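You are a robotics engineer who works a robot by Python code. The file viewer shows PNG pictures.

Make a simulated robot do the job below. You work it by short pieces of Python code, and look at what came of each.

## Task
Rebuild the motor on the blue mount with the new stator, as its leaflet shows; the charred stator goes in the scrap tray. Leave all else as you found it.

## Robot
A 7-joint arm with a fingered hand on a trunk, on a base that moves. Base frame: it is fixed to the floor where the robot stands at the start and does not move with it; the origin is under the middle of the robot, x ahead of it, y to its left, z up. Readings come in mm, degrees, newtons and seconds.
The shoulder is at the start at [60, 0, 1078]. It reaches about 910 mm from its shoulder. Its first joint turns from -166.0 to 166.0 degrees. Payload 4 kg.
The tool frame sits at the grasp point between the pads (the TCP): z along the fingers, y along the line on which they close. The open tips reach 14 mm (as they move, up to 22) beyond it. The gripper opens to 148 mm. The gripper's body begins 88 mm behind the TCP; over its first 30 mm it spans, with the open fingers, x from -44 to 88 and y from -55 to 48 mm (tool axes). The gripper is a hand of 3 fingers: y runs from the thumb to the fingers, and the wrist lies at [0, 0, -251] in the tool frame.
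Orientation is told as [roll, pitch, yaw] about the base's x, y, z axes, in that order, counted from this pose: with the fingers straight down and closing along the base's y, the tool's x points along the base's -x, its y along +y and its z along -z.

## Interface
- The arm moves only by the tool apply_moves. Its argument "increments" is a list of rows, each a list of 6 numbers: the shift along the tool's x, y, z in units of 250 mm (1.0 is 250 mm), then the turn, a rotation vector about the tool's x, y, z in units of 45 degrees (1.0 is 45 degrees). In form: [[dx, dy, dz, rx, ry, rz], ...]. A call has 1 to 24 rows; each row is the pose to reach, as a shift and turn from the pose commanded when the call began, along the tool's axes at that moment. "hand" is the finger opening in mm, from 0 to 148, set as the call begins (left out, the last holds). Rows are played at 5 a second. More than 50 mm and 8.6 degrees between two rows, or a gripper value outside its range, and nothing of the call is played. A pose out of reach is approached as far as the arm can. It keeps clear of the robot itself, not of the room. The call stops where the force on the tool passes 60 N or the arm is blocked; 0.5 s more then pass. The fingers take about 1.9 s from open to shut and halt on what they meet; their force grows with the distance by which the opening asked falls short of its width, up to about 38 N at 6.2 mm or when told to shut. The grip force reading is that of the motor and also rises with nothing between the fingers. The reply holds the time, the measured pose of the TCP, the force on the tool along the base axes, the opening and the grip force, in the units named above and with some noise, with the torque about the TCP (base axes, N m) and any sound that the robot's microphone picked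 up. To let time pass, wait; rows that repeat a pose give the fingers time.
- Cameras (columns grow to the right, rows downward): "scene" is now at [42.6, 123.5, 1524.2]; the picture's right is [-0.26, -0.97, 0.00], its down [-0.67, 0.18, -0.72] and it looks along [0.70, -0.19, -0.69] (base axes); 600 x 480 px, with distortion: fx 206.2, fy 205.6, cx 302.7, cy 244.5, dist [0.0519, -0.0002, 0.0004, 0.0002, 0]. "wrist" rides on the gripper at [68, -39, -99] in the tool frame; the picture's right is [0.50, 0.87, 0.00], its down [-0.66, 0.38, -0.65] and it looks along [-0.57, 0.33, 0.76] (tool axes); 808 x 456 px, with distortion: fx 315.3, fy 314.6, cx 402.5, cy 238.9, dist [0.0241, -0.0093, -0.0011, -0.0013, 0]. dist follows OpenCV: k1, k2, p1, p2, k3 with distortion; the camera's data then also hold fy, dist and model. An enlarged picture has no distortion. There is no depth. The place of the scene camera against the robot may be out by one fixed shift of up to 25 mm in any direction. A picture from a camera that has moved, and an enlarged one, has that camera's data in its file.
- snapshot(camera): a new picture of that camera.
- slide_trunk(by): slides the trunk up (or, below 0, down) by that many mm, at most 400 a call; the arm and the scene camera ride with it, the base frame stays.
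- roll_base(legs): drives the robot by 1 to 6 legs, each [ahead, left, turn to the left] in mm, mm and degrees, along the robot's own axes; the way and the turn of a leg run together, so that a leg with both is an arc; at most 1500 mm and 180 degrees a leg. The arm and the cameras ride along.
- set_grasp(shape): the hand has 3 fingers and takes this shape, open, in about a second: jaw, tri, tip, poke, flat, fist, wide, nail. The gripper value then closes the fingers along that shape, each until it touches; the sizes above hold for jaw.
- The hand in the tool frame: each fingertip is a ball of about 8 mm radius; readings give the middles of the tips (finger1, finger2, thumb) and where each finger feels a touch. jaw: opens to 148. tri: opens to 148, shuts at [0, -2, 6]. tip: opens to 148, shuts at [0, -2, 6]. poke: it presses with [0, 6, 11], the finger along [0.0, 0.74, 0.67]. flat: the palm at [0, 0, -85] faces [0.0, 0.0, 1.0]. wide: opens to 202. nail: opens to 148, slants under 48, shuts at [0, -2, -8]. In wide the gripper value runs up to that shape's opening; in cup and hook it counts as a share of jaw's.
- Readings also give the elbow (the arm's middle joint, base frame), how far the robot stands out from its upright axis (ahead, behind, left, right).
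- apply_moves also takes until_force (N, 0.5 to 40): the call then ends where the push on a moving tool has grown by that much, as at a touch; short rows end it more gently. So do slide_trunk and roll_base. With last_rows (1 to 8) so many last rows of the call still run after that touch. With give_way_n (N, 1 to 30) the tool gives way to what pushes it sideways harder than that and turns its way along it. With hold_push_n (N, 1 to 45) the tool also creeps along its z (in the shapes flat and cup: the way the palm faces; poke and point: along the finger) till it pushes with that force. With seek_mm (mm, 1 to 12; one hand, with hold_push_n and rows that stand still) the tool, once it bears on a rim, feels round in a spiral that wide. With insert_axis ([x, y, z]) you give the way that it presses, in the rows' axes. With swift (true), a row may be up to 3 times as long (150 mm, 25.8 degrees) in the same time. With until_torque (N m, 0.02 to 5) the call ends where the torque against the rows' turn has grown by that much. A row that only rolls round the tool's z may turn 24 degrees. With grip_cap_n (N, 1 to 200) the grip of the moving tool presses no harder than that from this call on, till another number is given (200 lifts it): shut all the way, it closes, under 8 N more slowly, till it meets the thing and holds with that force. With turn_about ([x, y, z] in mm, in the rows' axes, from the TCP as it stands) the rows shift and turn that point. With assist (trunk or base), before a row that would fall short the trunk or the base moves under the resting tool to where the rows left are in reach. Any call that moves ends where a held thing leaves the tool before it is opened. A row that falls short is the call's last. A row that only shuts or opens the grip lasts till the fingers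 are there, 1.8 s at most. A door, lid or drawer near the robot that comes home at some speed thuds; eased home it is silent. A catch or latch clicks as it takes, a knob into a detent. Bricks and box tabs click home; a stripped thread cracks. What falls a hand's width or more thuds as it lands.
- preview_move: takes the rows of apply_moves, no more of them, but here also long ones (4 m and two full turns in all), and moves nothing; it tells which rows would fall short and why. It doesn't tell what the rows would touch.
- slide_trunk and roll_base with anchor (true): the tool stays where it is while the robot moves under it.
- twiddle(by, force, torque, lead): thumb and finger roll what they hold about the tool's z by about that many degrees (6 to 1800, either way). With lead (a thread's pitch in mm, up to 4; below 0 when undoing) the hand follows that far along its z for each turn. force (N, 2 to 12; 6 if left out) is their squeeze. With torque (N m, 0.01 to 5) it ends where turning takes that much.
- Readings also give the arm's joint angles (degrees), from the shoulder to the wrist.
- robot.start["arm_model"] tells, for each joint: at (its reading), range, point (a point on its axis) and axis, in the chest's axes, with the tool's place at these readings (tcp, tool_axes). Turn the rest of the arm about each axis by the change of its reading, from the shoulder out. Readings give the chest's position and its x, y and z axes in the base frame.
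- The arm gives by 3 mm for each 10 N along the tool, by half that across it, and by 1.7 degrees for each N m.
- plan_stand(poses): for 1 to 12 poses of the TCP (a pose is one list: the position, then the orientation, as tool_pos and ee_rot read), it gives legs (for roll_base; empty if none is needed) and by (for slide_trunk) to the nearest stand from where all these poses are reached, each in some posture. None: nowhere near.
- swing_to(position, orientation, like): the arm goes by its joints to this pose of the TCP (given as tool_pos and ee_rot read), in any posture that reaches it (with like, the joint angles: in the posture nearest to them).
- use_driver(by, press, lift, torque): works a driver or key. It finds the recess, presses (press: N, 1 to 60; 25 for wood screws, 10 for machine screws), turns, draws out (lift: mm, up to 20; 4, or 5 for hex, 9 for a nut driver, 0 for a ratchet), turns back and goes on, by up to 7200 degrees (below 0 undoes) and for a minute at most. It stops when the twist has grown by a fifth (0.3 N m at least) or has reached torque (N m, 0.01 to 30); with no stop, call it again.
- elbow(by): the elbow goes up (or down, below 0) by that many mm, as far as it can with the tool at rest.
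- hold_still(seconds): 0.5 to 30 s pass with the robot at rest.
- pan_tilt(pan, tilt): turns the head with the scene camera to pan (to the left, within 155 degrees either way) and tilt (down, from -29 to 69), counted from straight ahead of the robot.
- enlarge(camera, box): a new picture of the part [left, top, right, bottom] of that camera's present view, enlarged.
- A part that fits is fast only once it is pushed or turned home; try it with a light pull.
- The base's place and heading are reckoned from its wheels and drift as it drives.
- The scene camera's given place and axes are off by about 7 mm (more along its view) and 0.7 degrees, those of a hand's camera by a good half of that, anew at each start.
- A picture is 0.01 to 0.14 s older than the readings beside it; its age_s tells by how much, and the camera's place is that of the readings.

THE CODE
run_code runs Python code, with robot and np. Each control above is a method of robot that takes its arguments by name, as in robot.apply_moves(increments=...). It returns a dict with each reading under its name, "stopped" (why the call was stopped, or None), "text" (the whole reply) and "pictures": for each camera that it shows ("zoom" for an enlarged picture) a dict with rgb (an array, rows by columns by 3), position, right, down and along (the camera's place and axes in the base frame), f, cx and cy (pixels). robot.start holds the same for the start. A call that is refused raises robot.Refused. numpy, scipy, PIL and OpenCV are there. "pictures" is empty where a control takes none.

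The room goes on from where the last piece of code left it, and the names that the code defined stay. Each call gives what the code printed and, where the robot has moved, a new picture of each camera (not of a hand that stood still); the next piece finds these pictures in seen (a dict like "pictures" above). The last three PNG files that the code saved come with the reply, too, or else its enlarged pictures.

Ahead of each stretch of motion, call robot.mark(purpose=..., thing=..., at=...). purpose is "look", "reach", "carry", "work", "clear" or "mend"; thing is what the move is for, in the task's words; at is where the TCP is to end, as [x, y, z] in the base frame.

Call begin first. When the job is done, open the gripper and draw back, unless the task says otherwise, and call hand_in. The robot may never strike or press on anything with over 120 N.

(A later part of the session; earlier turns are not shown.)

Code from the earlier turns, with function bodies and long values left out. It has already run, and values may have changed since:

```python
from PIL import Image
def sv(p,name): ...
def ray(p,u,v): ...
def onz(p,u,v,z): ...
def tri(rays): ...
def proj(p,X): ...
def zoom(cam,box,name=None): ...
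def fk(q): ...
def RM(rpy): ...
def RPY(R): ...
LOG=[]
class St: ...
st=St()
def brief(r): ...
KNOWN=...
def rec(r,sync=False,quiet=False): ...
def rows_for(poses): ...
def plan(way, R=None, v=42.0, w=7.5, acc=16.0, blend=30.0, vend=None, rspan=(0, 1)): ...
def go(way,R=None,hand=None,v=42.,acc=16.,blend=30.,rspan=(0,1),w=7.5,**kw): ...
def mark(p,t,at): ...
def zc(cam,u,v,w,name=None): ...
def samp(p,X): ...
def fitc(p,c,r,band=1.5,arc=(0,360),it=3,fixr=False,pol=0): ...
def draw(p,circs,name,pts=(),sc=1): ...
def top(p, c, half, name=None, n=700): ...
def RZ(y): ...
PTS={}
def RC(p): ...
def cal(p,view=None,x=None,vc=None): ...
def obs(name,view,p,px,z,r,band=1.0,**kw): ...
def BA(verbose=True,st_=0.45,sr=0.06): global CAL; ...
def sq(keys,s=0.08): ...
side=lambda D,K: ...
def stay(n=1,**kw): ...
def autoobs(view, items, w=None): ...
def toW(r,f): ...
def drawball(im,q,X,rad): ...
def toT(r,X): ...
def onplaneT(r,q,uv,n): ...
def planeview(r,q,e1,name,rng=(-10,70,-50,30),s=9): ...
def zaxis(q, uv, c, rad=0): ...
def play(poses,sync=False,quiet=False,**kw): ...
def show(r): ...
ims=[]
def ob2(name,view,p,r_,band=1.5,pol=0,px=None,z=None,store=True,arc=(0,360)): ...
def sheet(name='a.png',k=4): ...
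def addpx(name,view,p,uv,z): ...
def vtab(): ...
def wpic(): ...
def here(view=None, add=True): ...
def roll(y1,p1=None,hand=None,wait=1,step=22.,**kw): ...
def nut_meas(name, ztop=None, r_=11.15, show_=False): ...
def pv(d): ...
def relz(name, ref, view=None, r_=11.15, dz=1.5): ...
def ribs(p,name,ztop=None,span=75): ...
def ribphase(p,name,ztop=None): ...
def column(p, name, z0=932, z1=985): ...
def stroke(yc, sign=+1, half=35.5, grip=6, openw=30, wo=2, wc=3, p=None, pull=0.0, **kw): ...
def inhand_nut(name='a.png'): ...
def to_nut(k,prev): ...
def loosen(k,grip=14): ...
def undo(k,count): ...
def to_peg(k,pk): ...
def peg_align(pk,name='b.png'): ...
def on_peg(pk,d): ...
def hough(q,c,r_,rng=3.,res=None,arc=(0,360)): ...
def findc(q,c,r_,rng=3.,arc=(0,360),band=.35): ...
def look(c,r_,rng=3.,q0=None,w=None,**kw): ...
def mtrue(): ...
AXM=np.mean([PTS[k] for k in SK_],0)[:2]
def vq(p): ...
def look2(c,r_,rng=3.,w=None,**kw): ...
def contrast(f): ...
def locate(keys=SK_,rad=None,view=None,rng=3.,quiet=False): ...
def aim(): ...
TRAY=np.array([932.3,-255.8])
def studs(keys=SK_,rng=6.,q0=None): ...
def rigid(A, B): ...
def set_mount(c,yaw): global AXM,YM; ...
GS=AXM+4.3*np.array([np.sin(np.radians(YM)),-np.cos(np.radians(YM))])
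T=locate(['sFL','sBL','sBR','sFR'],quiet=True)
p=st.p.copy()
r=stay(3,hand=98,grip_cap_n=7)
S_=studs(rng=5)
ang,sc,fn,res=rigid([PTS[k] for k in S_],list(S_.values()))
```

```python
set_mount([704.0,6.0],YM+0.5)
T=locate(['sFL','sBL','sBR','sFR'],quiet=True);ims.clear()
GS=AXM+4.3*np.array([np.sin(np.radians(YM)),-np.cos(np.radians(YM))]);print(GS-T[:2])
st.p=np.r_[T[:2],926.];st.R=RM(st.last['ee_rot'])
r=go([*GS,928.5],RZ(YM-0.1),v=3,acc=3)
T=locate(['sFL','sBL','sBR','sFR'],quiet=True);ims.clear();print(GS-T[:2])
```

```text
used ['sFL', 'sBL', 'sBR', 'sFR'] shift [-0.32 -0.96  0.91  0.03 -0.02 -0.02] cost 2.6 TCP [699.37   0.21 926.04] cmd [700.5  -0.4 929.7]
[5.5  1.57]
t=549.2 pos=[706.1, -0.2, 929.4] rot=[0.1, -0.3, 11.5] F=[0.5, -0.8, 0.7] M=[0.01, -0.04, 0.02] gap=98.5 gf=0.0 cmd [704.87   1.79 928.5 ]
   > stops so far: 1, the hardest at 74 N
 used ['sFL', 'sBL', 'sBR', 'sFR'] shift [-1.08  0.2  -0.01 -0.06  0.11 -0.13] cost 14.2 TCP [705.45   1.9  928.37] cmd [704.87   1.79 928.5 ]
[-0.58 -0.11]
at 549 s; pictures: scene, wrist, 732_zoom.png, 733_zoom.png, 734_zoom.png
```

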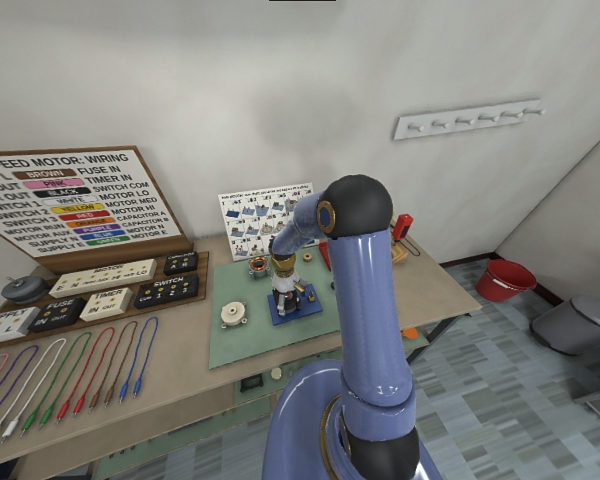

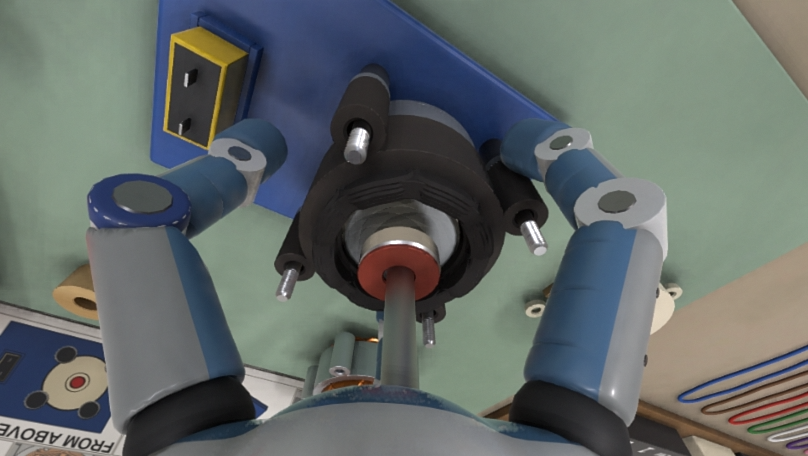

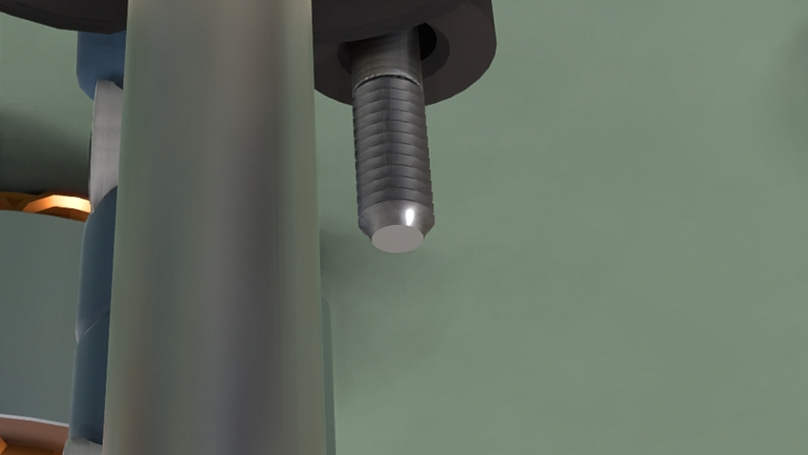

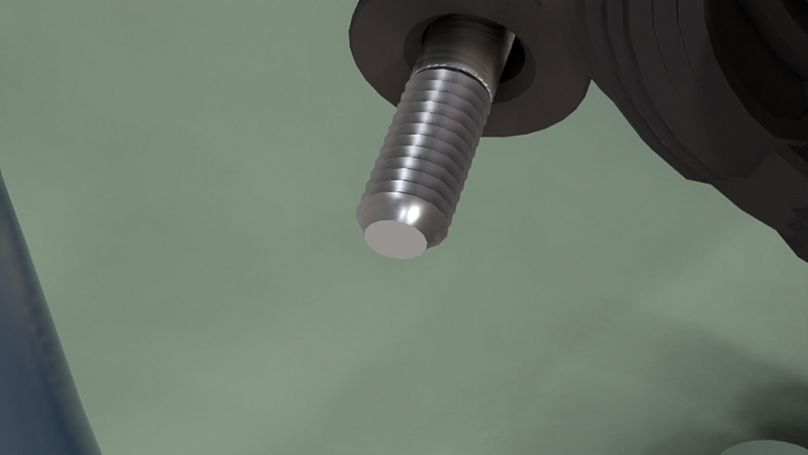

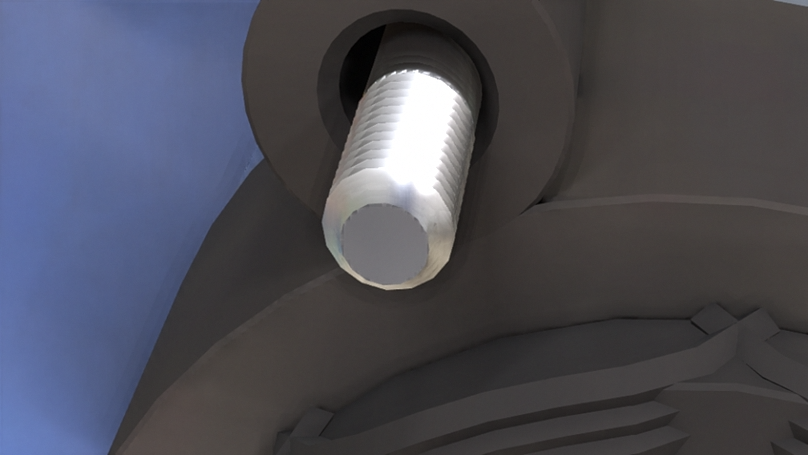

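```python
def show(r):
    print(brief(r)[:150].split(' stop=')[0],'cmd',st.p)
    ex=[l for l in r['text'].split('\n') if l and not l.startswith(KNOWN+('joints allow','stops so far'))]
    if ex: print('   >',' | '.join(ex))
r=stay(1,hand=0,grip_cap_n=7);print(r['fingertips'])
mark('carry','charred stator',[*TRAY,897]);Z=[zc('wrist',394,170,420)['rgb']]
for i in range(3):
    p=st.p.copy();r=play([(p+[0,0,dz],st.R) for dz in (1,2,2,2,2)]);print(r['fingertips'])
    if r['stopped'] or r['mean force'][2]>2: break
Z.append(zc('wrist',394,170,420)['rgb']);Image.fromarray(np.vstack(Z)).save('a.png');zc('scene',288,300,60,'b.png');
```

```text
t=551.1 pos=[710.3, 1.5, 930.0] rot=[-0.2, -0.3, 12.3] F=[10.2, 0.9, 6.1] M=[-0.25, -0.27, 0.39] gap=69.6 gf=0.0 cmd [704.87   1.79 928.5 ]
   > mean force: [2.73, 1.04, 1.54]
[[45.1, 25.8, 6.4], [-38.3, 20.5, 5.8], [0.2, -39.6, 7.0]]
t=552.4 pos=[708.5, 0.5, 932.0] rot=[-0.2, -0.6, 12.3] F=[4.8, -2.0, 4.0] M=[0.04, 0.07, 0.18] gap=67.0 gf=7.1 cmd [704.87   1.79 930.5 ]
   > mean force: [5.75, -1.46, 4.66] | touch: [[43.4, 25.7, 5.7], [-32.3, 15.4, 4.8], [1.1, -32.0, 4.7]]
[[44.1, 27.6, 5.7], [-35.3, 16.0, 4.8], [0.0, -35.9, 5.6]]
at 552 s; pictures: scene, wrist, a.png, b.png
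```

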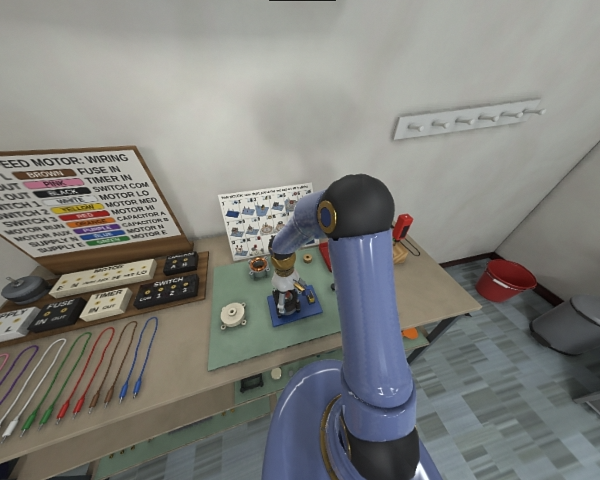

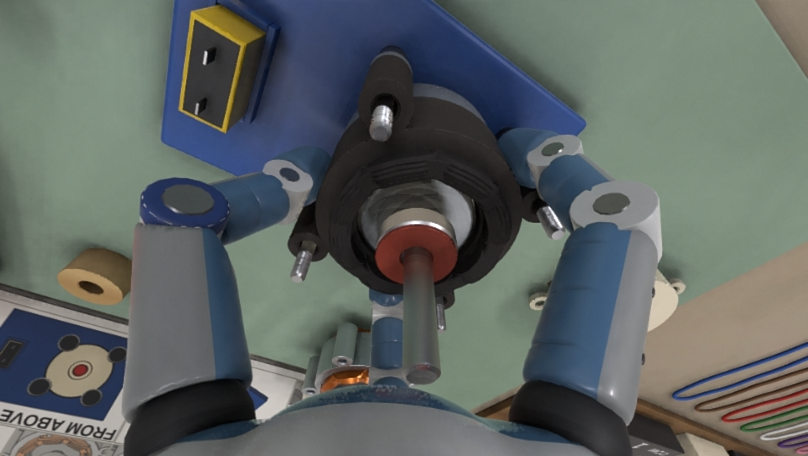

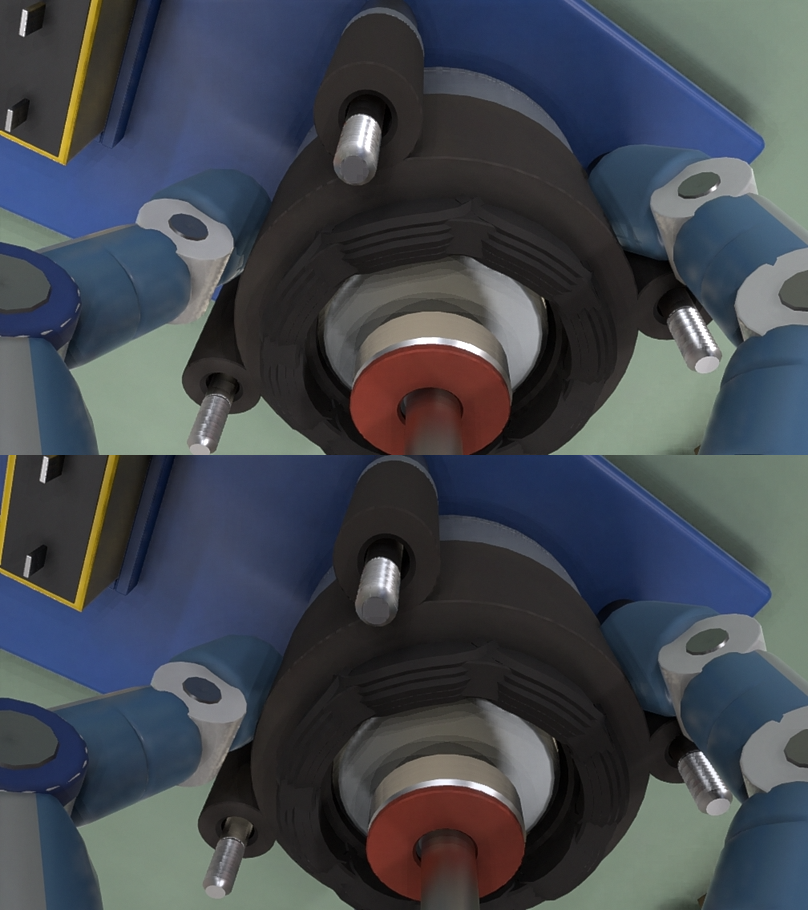

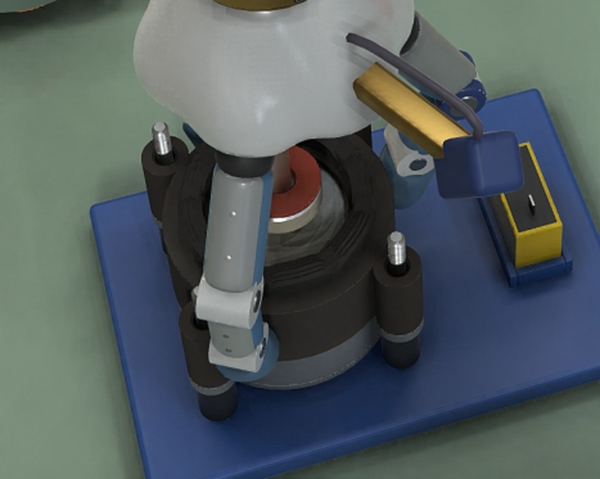

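```python
mark('mend','charred stator',[*GS,928])
r=stay(3,hand=102,quiet=True)
def refind(rng=6.5):
    S_=studs(rng=rng);ims.clear();ang,sc,fn,res=rigid([PTS[k] for k in S_],list(S_.values()));o=cal(wpic())['position'][:2]
    c=o+(fn(AXM)-o)/sc if len(S_)>2 else fn(AXM);print('mount',ang,sc,c,res);set_mount(c,YM+ang)
    T=locate(list(S_),quiet=True);ims.clear();return T
T=refind();print(YM,aim())
def gs(c,yaw,s): return np.array(c)+s*np.array([np.sin(np.radians(yaw)),-np.cos(np.radians(yaw))])
GS=gs(AXM,YM,7);print(GS-T[:2])
```

```text
sFR [672.16 -31.93 958.03] [-5.66  1.88] r 1.97 101 ct 32 True
  sFL [658.95  34.05 958.03] [-5.24  1.87] r 1.96 120 ct 74 True
  sBL [724.88  47.24 958.03] [-5.3   1.43] r 1.94 107 ct 14 False
  sBR [738.05 -18.75 958.03] [-5.76  1.43] r 1.96 120 ct 42 True
mount -0.3700249580077361 0.9979340515812818 [698.65   7.79] [0.03 0.02 0.02]
 used ['sFR', 'sFL', 'sBR'] shift [ 0.    0.02  0.19 -0.   -0.01  0.  ] cost 0.2 TCP [708.55   1.84 934.54] cmd [704.87   1.79 930.5 ]
11.297383027642802 [705.96   1.09 929.77]
[-8.53 -0.91]
at 555 s; pictures: scene, wrist, 750_zoom.png, 751_zoom.png, 752_zoom.png
```

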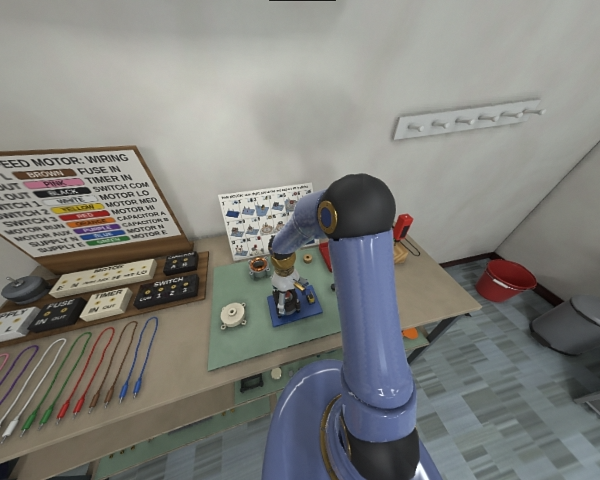

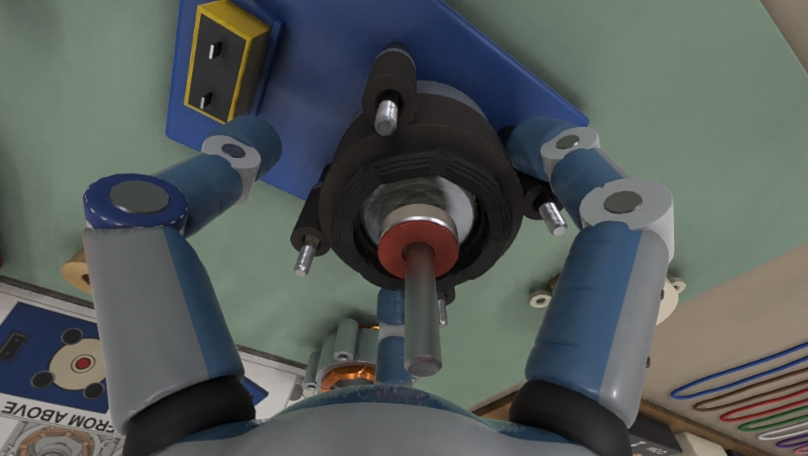

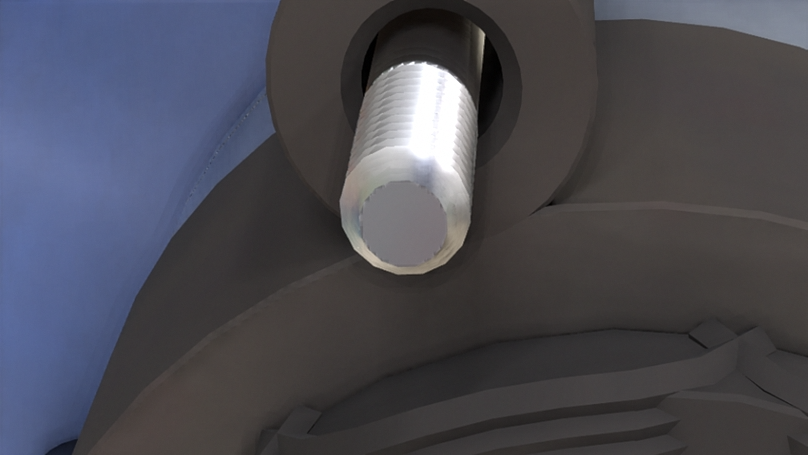

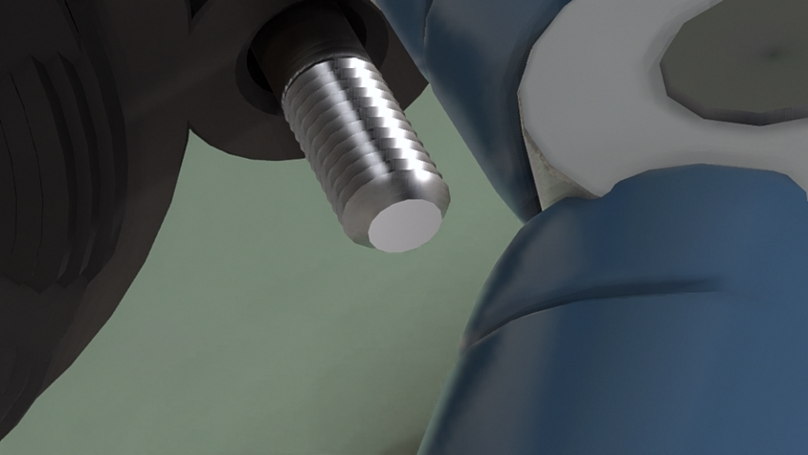

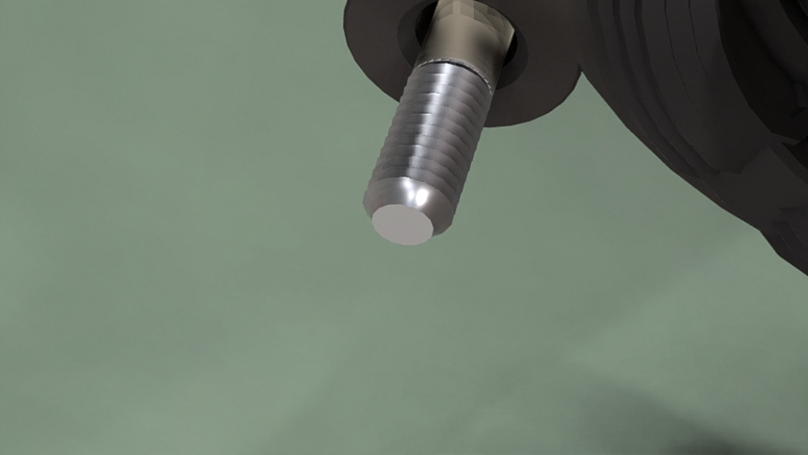

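```python
import inspect, time
print(st.p, AXM, YM, GS)
print({k:np.round(v,1) for k,v in PTS.items()})
s=robot.snapshot(camera='scene'); w=robot.snapshot(camera='wrist')
from PIL import Image
Image.fromarray(s['pictures']['scene']['rgb']).save('s.png')
Image.fromarray(w['pictures']['wrist']['rgb']).save('w.png')
print(w['text'])
```

```text
[704.87   1.79 930.5 ] [698.65   7.79] 11.297383027642802 [700.02   0.92]
{'nFR': array([672.2, -31.9, 976.7]), 'nFL': array([659. ,  34.2, 976.7]), 'nBL': array([725.1,  47.4, 976.7]), 'nBR': array([738.3, -18.7, 976.7]), 'cap': array([ 696.1,    0.6, 1007.1]), 'eFR': array([857.1,  73.8, 910.7]), 'eFL': array([846.3, 140.4, 910.7]), 'eBL': array([912.8, 151.1, 910.7]), 'eBR': array([923.6,  84.6, 910.7]), 'ring': array([ 924.6, -102. ,  890.4]), 'p2': array([ 762.3, -236.6,  875.6]), 'p4': array([ 778.2, -335.6,  875.6]), 'p1': array([ 754.4, -187. ,  875.6]), 'p3': array([ 770.3, -286.1,  875.6]), 'sFR': array([672.2, -31.9, 958. ]), 'sFL': array([659. ,  34.2, 958. ]), 'sBL': array([725.1,  47.4, 958. ]), 'sBR': array([738.3, -18.7, 958. ]), 'shaft': array([ 696.,    1., 1000.])}
taken
at 555 s; pictures: s.png, w.png
```

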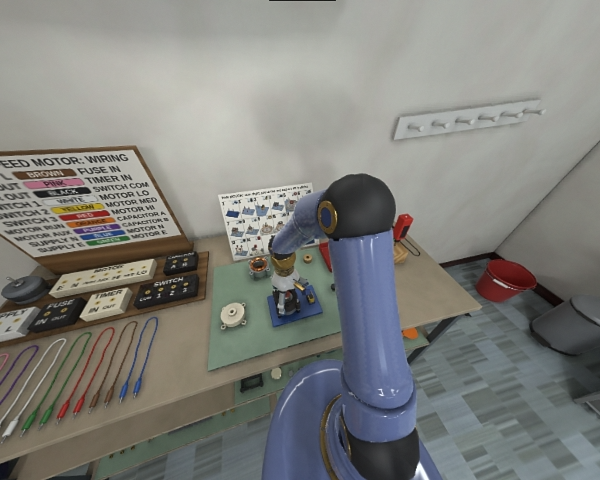

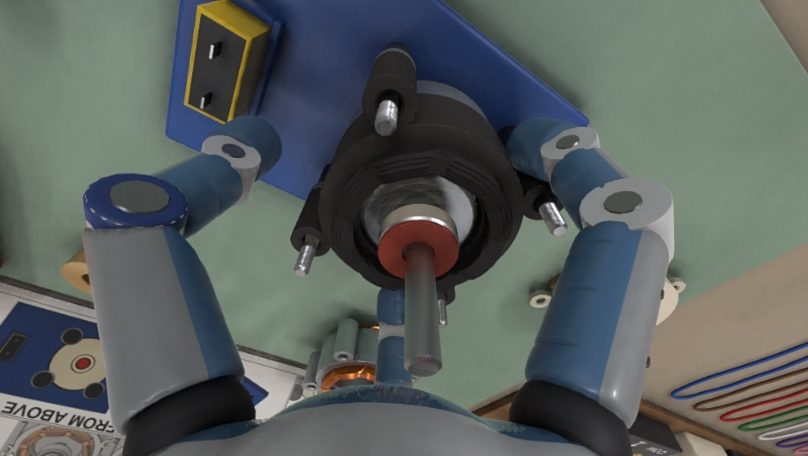

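```python
mark('mend','charred stator',[GS[0],GS[1],928])
r=go([[GS[0],GS[1],928.0]],R=RZ(YM),v=20)
r=robot.hold_still(seconds=0.5)
print(r['text'])
print(aim())
t=refind()
print(t,AXM,YM,gs(AXM,YM,7))
```

```text
t=555.8 pos=[702.1, 1.4, 928.0] rot=[-0.1, 0.0, 11.6] F=[-0.1, -0.2, -0.5] M=[0.02, -0.02, -0.02] gap=101.2 gf=0.0 cmd [700.02   0.92 928.  ]
clock: 556.3
tool_pos: [702.0, 1.5, 927.8]
ee_rot: [-0.1, 0.0, 11.5]
contact_force: [-0.2, -0.1, 0.7]
mean force: [0.06, 0.03, 0.21]
moment: [0.02, 0.06, -0.01]
finger_gap: 101.2
gripper_force: 0.0
shape: tip
fingertips: [[51.1, 29.9, 5.5], [-50.9, 29.2, 6.2], [-0.2, -58.3, 5.8]]
joint angles: [5.1, 28.1, 18.1, 118.2, -14.7, 35.9, -69.0]
elbow: [512.4, -106.4, 1421.1]
trunk travel left (down, up): [-575.0, 15.0]
robot x, y, heading: [264.5, -143.2, 9.2]
stands out: [528.0, 324.0, 320.0, 296.0]
chest position: [265.5, -142.9, 1138.8]
chest axes: [[0.9864, 0.1642, -0.0001], [-0.1642, 0.9864, -0.0001], [0.0001, 0.0001, 1.0]]
head pan, tilt: [-15.0, 43.8]
stops so far: 1, the hardest at 74 N
[701.18   0.22 927.3 ]
  sFR [670.66 -31.76 958.03] [-1.55  0.09] r 2.02 115 ct 59 True
  sFL [657.49  33.21 958.03] [-1.52 -1.02] r 1.93 120 ct 77 True
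  sBL [722.41  46.13 958.03] [-2.68 -1.3 ] r 1.92 117 ct 34 True
  sBR [735.45 -18.8  958.03] [-2.84 -0.15] r 1.93 119 ct 39 True
mount 0.04771836706743843 0.982344983974953 [697.58   8.21] [0.1  0.09 0.04 0.06]
 used ['sFR', 'sFL', 'sBL', 'sBR'] shift [-0.04 -0.01  1.28  0.02 -0.04  0.  ] cost 3.0 TCP [700.25   1.88 928.35] cmd [700.02   0.92 928.  ]
[700.25   1.88 928.35] [697.58   8.21] 11.345101394710241 [698.96   1.34]
at 556 s; pictures: scene, wrist, 776_zoom.png, 777_zoom.png, 778_zoom.png
```

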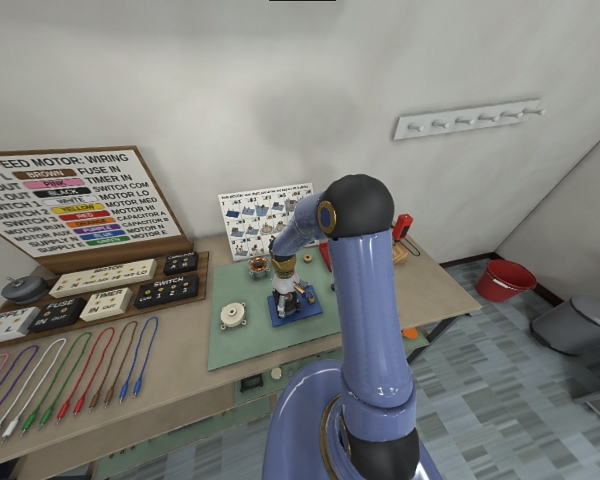

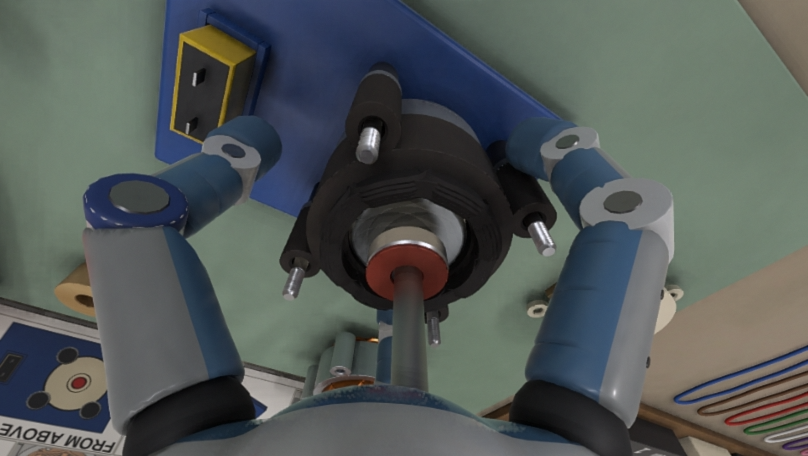

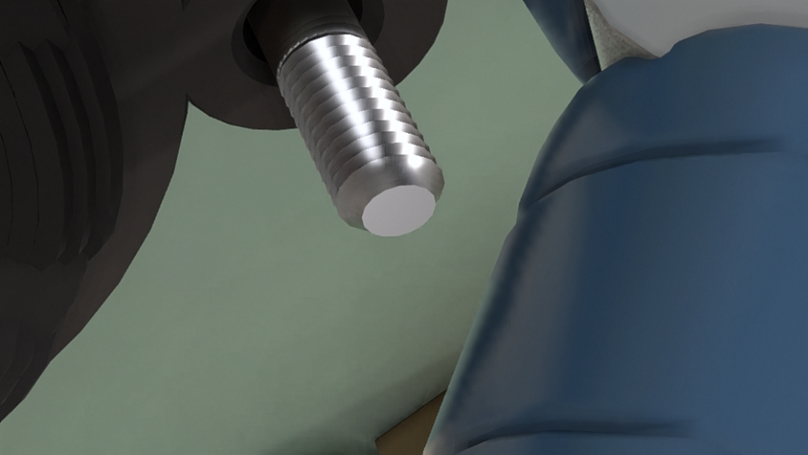

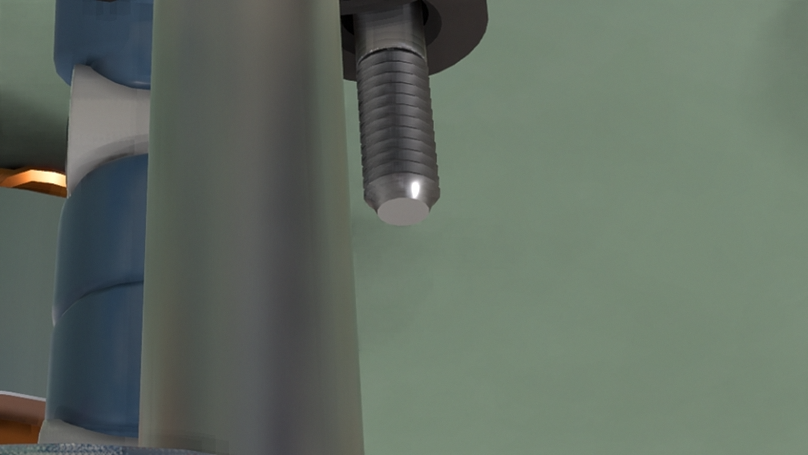

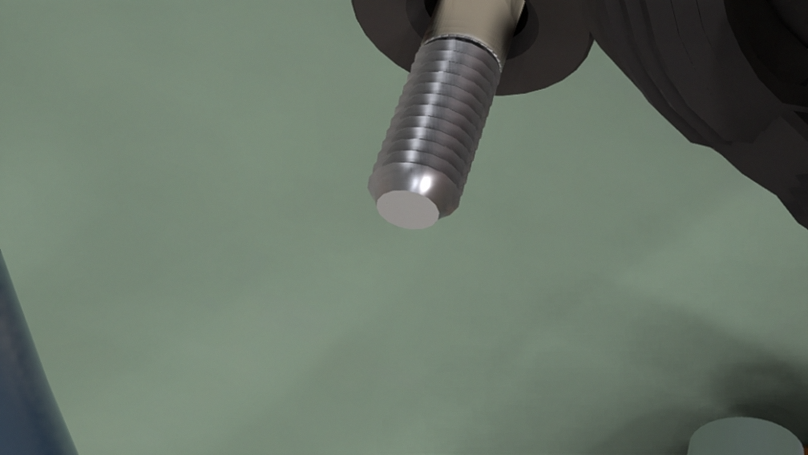

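```python
mark('reach','charred stator',[699,0.9,928])
st_p0=st.p.copy()
p1=st.p+np.array([-1.0,-0.3,-0.3])
r=play([(p1,RZ(YM))]*6,hand=73,grip_cap_n=7)
print(r['text'])
```

```text
t=557.9 pos=[700.8, 0.6, 928.5] rot=[-0.2, -0.2, 11.3] F=[-1.3, 3.1, 2.7] M=[0.0, -0.14, 0.0] gap=76.4 gf=5.2 cmd [699.02   0.62 927.7 ]
   > mean force: [-2.77, 1.49, 3.89] | touch: [-, [-38.5, 23.2, 5.6], -]
clock: 557.9
tool_pos: [700.8, 0.6, 928.5]
ee_rot: [-0.2, -0.2, 11.3]
contact_force: [-1.3, 3.1, 2.7]
mean force: [-2.77, 1.49, 3.89]
moment: [0.0, -0.14, 0.0]
finger_gap: 76.4
gripper_force: 5.2
shape: tip
fingertips: [[40.9, 23.9, 5.7], [-40.7, 24.3, 6.3], [-0.2, -44.9, 6.7]]
touch: [-, [-38.5, 23.2, 5.6], -]
joint angles: [5.0, 27.7, 18.1, 118.6, -14.7, 35.6, -68.7]
elbow: [511.3, -106.7, 1419.2]
joints allow a turn about the tool's z of: [310.0, -140.0]
trunk travel left (down, up): [-575.0, 15.0]
robot x, y, heading: [264.5, -143.2, 9.2]
stands out: [523.0, 324.0, 321.0, 296.0]
chest position: [265.1, -142.6, 1138.8]
chest axes: [[0.9864, 0.1643, 0.0003], [-0.1643, 0.9864, -0.0004], [-0.0004, 0.0004, 1.0]]
head pan, tilt: [-15.0, 43.8]
stops so far: 1, the hardest at 74 N
at 558 s; pictures: scene, wrist
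```

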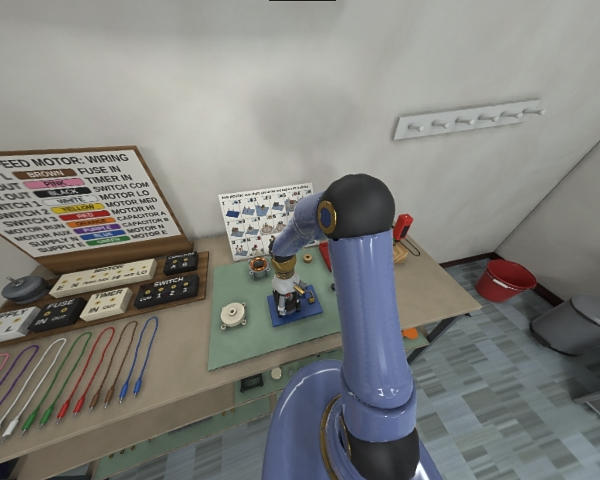

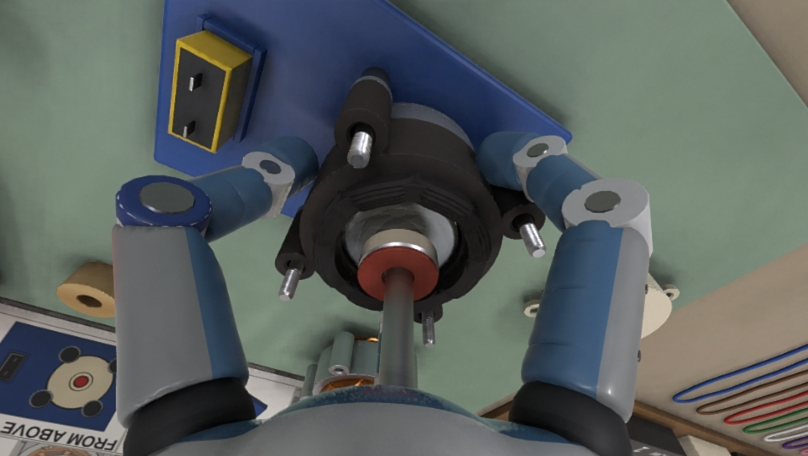

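```python
t=locate()
print(t)
def intool(X,tcp,R=None):
    R=st.R if R is None else R
    return R.T@(np.array(X)-np.array(tcp))
print(st.R)
print('axis in tool',intool([AXM[0],AXM[1],922],t if not isinstance(t,tuple) else t[0]))
a=zc('wrist',310,175,150,'a.png'); b=zc('wrist',495,175,150,'b.png')
```

```text
sFR [ 3.1  -1.96] r 2.02 110 ct 75 True
  sFL [ 2.91 -2.41] r 1.95 120 ct 81 True
  sBL [ 2.61 -2.27] r 1.95 120 ct 45 True
  sBR [ 2.76 -1.92] r 1.95 120 ct 33 True
 used ['sFR', 'sFL', 'sBL', 'sBR'] shift [-3.11  1.84  0.36  0.06  0.05 -0.05] cost 16.0 TCP [697.6    2.19 929.3 ] cmd [699.02   0.62 927.7 ]
[697.6    2.19 929.3 ]
[[-0.98 -0.2   0.  ]
 [-0.2   0.98  0.  ]
 [ 0.    0.   -1.  ]]
axis in tool [-1.16  5.91  7.3 ]
at 558 s; pictures: a.png, b.png
```

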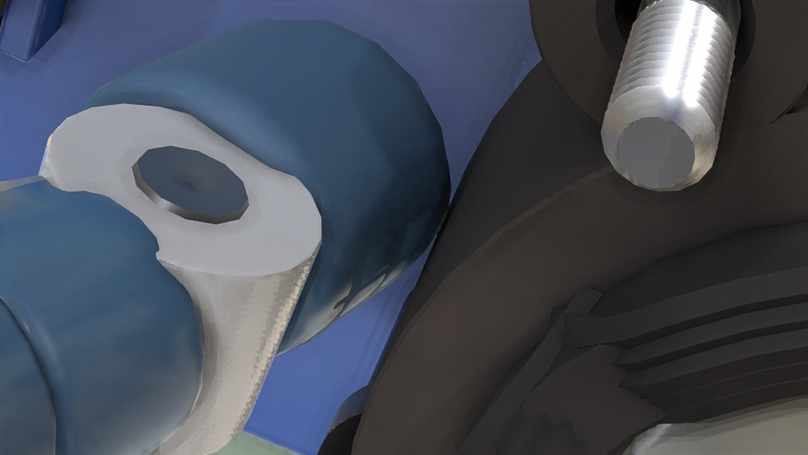

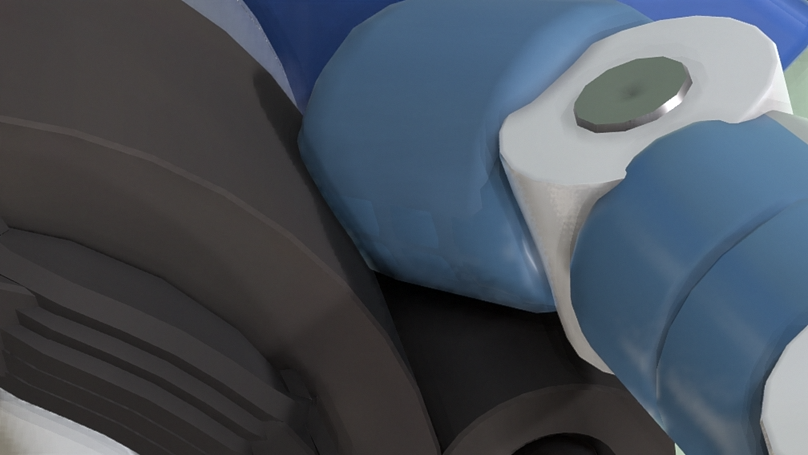

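```python
def rd(r):
    tl=[l for l in r['text'].split('\n') if l.startswith(('touch','mean force','sound','heard'))]
    print(r['clock'],np.round(r['tool_pos'],1),np.round(r['ee_rot'],1),'F',r['contact_force'],'M',r['moment'],'gap',r['finger_gap'],'gf',r['gripper_force'],r['fingertips'],tl, r['stopped'])
r=robot.hold_still(seconds=0.5); rd(r); LOG.append(r)
# finger hinge geometry from the wrist picture (tool frame)
import cv2
K=np.array([[315.3,0,402.5],[0,314.6,238.9],[0,0,1]]);D=np.array([0.0241,-0.0093,-0.0011,-0.0013,0])
Rt=np.array([[0.50,0.87,0.0],[-0.66,0.38,-0.65],[-0.57,0.33,0.76]]).T
def rayt(u,v):
    x=cv2.undistortPoints(np.array([[[u,v]]],float),K,D)[0,0]
    return Rt@np.array([x[0],x[1],1])
c0=np.array([68,-39,-99.])
for (u,v,xx) in [(268,167,9),(166,199,12)]:
    d=rayt(u,v); print(c0+d*(xx-c0[0])/d[0])
```

```text
558.4 [698.6   0.5 929.8] [-0.3  0.3 10.8] F [-10.7, 3.0, 13.6] M [-0.18, 0.33, -0.56] gap 70.5 gf 2.7 [[36.2, 21.9, 5.1], [-41.8, 25.3, 6.2], [0.4, -40.2, 4.2]] ['mean force: [-6.37, 2.82, 6.28]'] None
[  9.   -50.63 -14.3 ]
[ 12.   -62.57 -44.09]
at 558 s; pictures: scene, wrist
```

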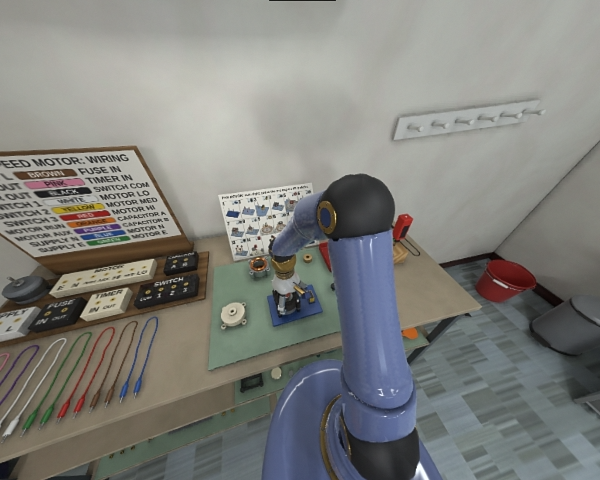

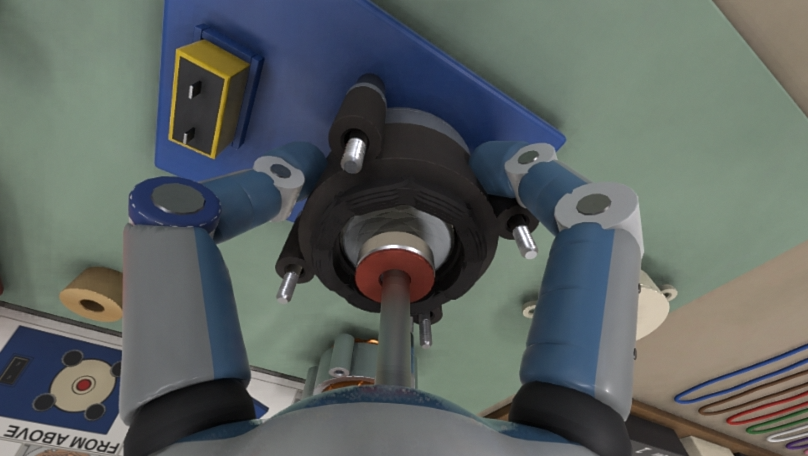

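```python
t=locate()
print('axis in tool',intool([AXM[0],AXM[1],922],t))
a=zc('wrist',305,175,150,'a.png'); b=zc('wrist',500,185,170,'b.png'); c=zc('scene',288,295,70,'c.png')
```

```text
sFR [ 3.08 -0.94] r 2.12 65 ct 56 False
  sFL [ 0.22 -0.84] r 2.01 101 ct 3 False
  sBL [ 2.96 -2.05] r 1.94 120 ct 50 True
  sBR [ 3.12 -1.25] r 1.94 119 ct 36 True
 used ['sBL', 'sBR'] shift [-3.75  1.    0.6   0.09  0.04 -0.  ] cost 18.7 TCP [695.81   2.58 930.16] cmd [699.02   0.62 927.7 ]
axis in tool [-2.84  5.16  8.16]
at 559 s; pictures: a.png, b.png, c.png
```

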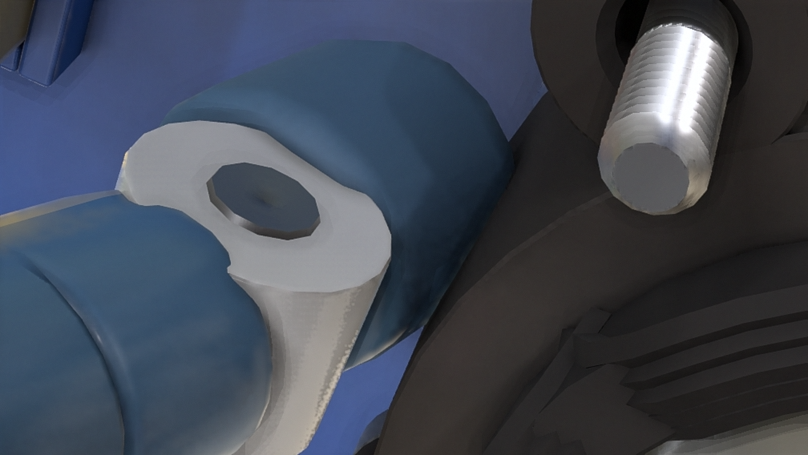

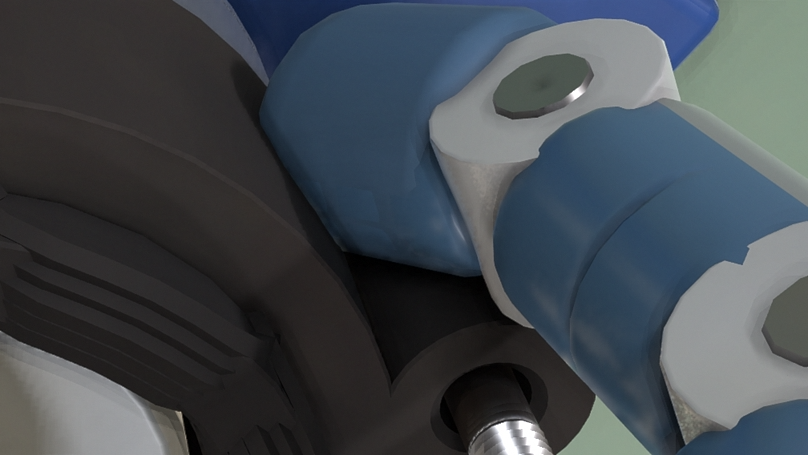

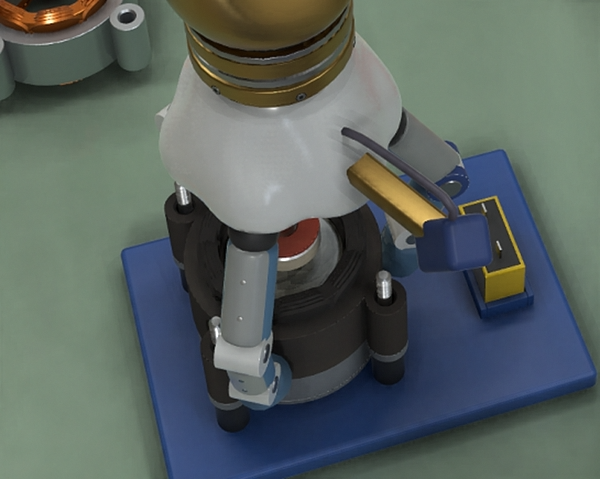

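```python
fr=[]
for i in range(6):
    w=robot.snapshot(camera='wrist'); p=w['pictures']['wrist']; fr.append(p['rgb'].astype(float)); print(w['text'][:200].replace('\n',' | '),np.round(p['position'],1), w.get('clock'))
F=np.array(fr)
sd=F.std(0).mean(2)
Image.fromarray(np.clip(sd*6,0,255).astype(np.uint8)).save('a.png')
Image.fromarray(fr[-1].astype(np.uint8)).save('b.png')
```

```text
taken [ 639.2  -50.1 1027.7] None
taken [ 639.2  -50.1 1027.7] None
taken [ 639.2  -50.1 1027.7] None
taken [ 639.2  -50.1 1027.7] None
taken [ 639.2  -50.1 1027.7] None
taken [ 639.2  -50.1 1027.7] None
at 559 s; pictures: a.png, b.png
```

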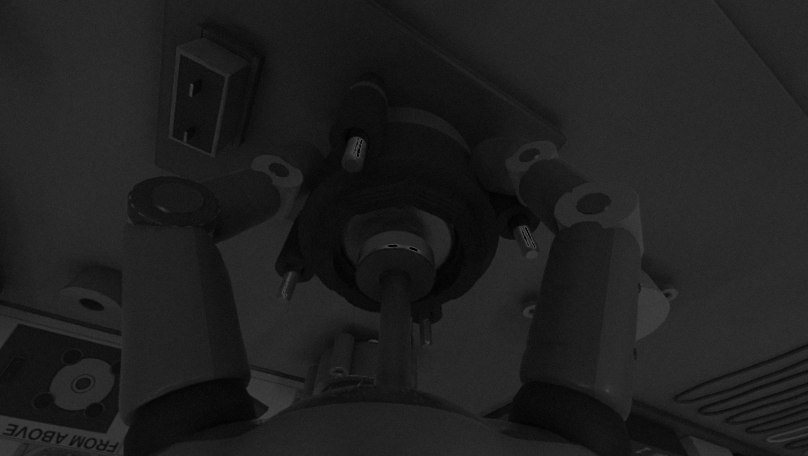

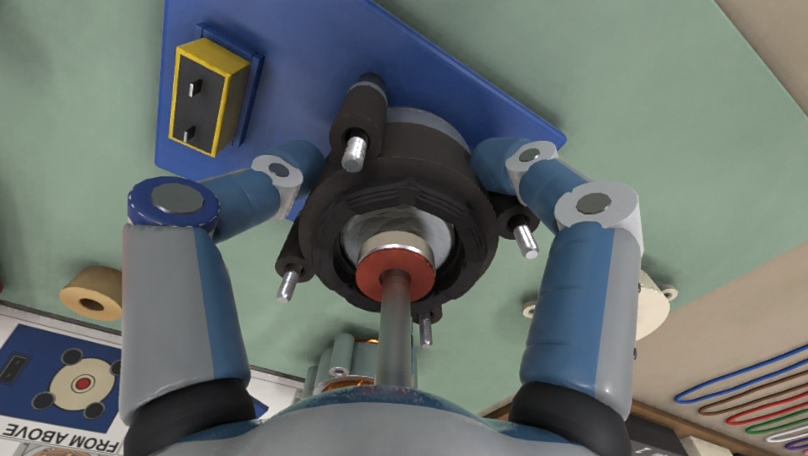

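```python
def pt(X):
    X=np.atleast_2d(np.array(X,float)); Xc=(X-c0)@Rt
    return cv2.projectPoints(Xc,np.zeros(3),np.zeros(3),K,D)[0][:,0]
img=np.clip((F.mean(0)/255)**0.6*255,0,255).astype(np.uint8)
S=3
big=cv2.resize(img,None,fx=S,fy=S,interpolation=cv2.INTER_CUBIC)
def poly(P,col):
    cv2.polylines(big,[np.round((pt(P)+0.5)*S).astype(np.int32)],True,col,1,cv2.LINE_AA)
def sph(c,rr,col):
    c=np.array(c,float); d=c-c0; L=np.linalg.norm(d); d/=L
    e1=np.cross(d,[0,0,1]); e1/=np.linalg.norm(e1); e2=np.cross(d,e1)
    a=np.linspace(0,2*np.pi,60)[:,None]
    poly(c+rr*(np.cos(a)*e1+np.sin(a)*e2),col)
for c in LOG[-1]['fingertips']: sph(c,8,(255,255,0))
ax=np.array([-2.84,5.16]); a=np.linspace(0,2*np.pi,120)
for z in [940,924,908]:
    poly(np.c_[ax[0]+40*np.cos(a),ax[1]+40*np.sin(a),np.full(120,930.16-z)],(0,255,0) if z!=924 else (255,0,0))
for k in range(4):
    e=ax+47.65*np.array([np.cos(np.pi/4+k*np.pi/2),np.sin(np.pi/4+k*np.pi/2)])
    poly(np.c_[e[0]+7.5*np.cos(a),e[1]+7.5*np.sin(a),np.full(120,930.16-940)],(0,255,255))
Image.fromarray(big[60*S:370*S,200*S:620*S]).save('a.png')
```

```text
at 559 s; pictures: a.png
```

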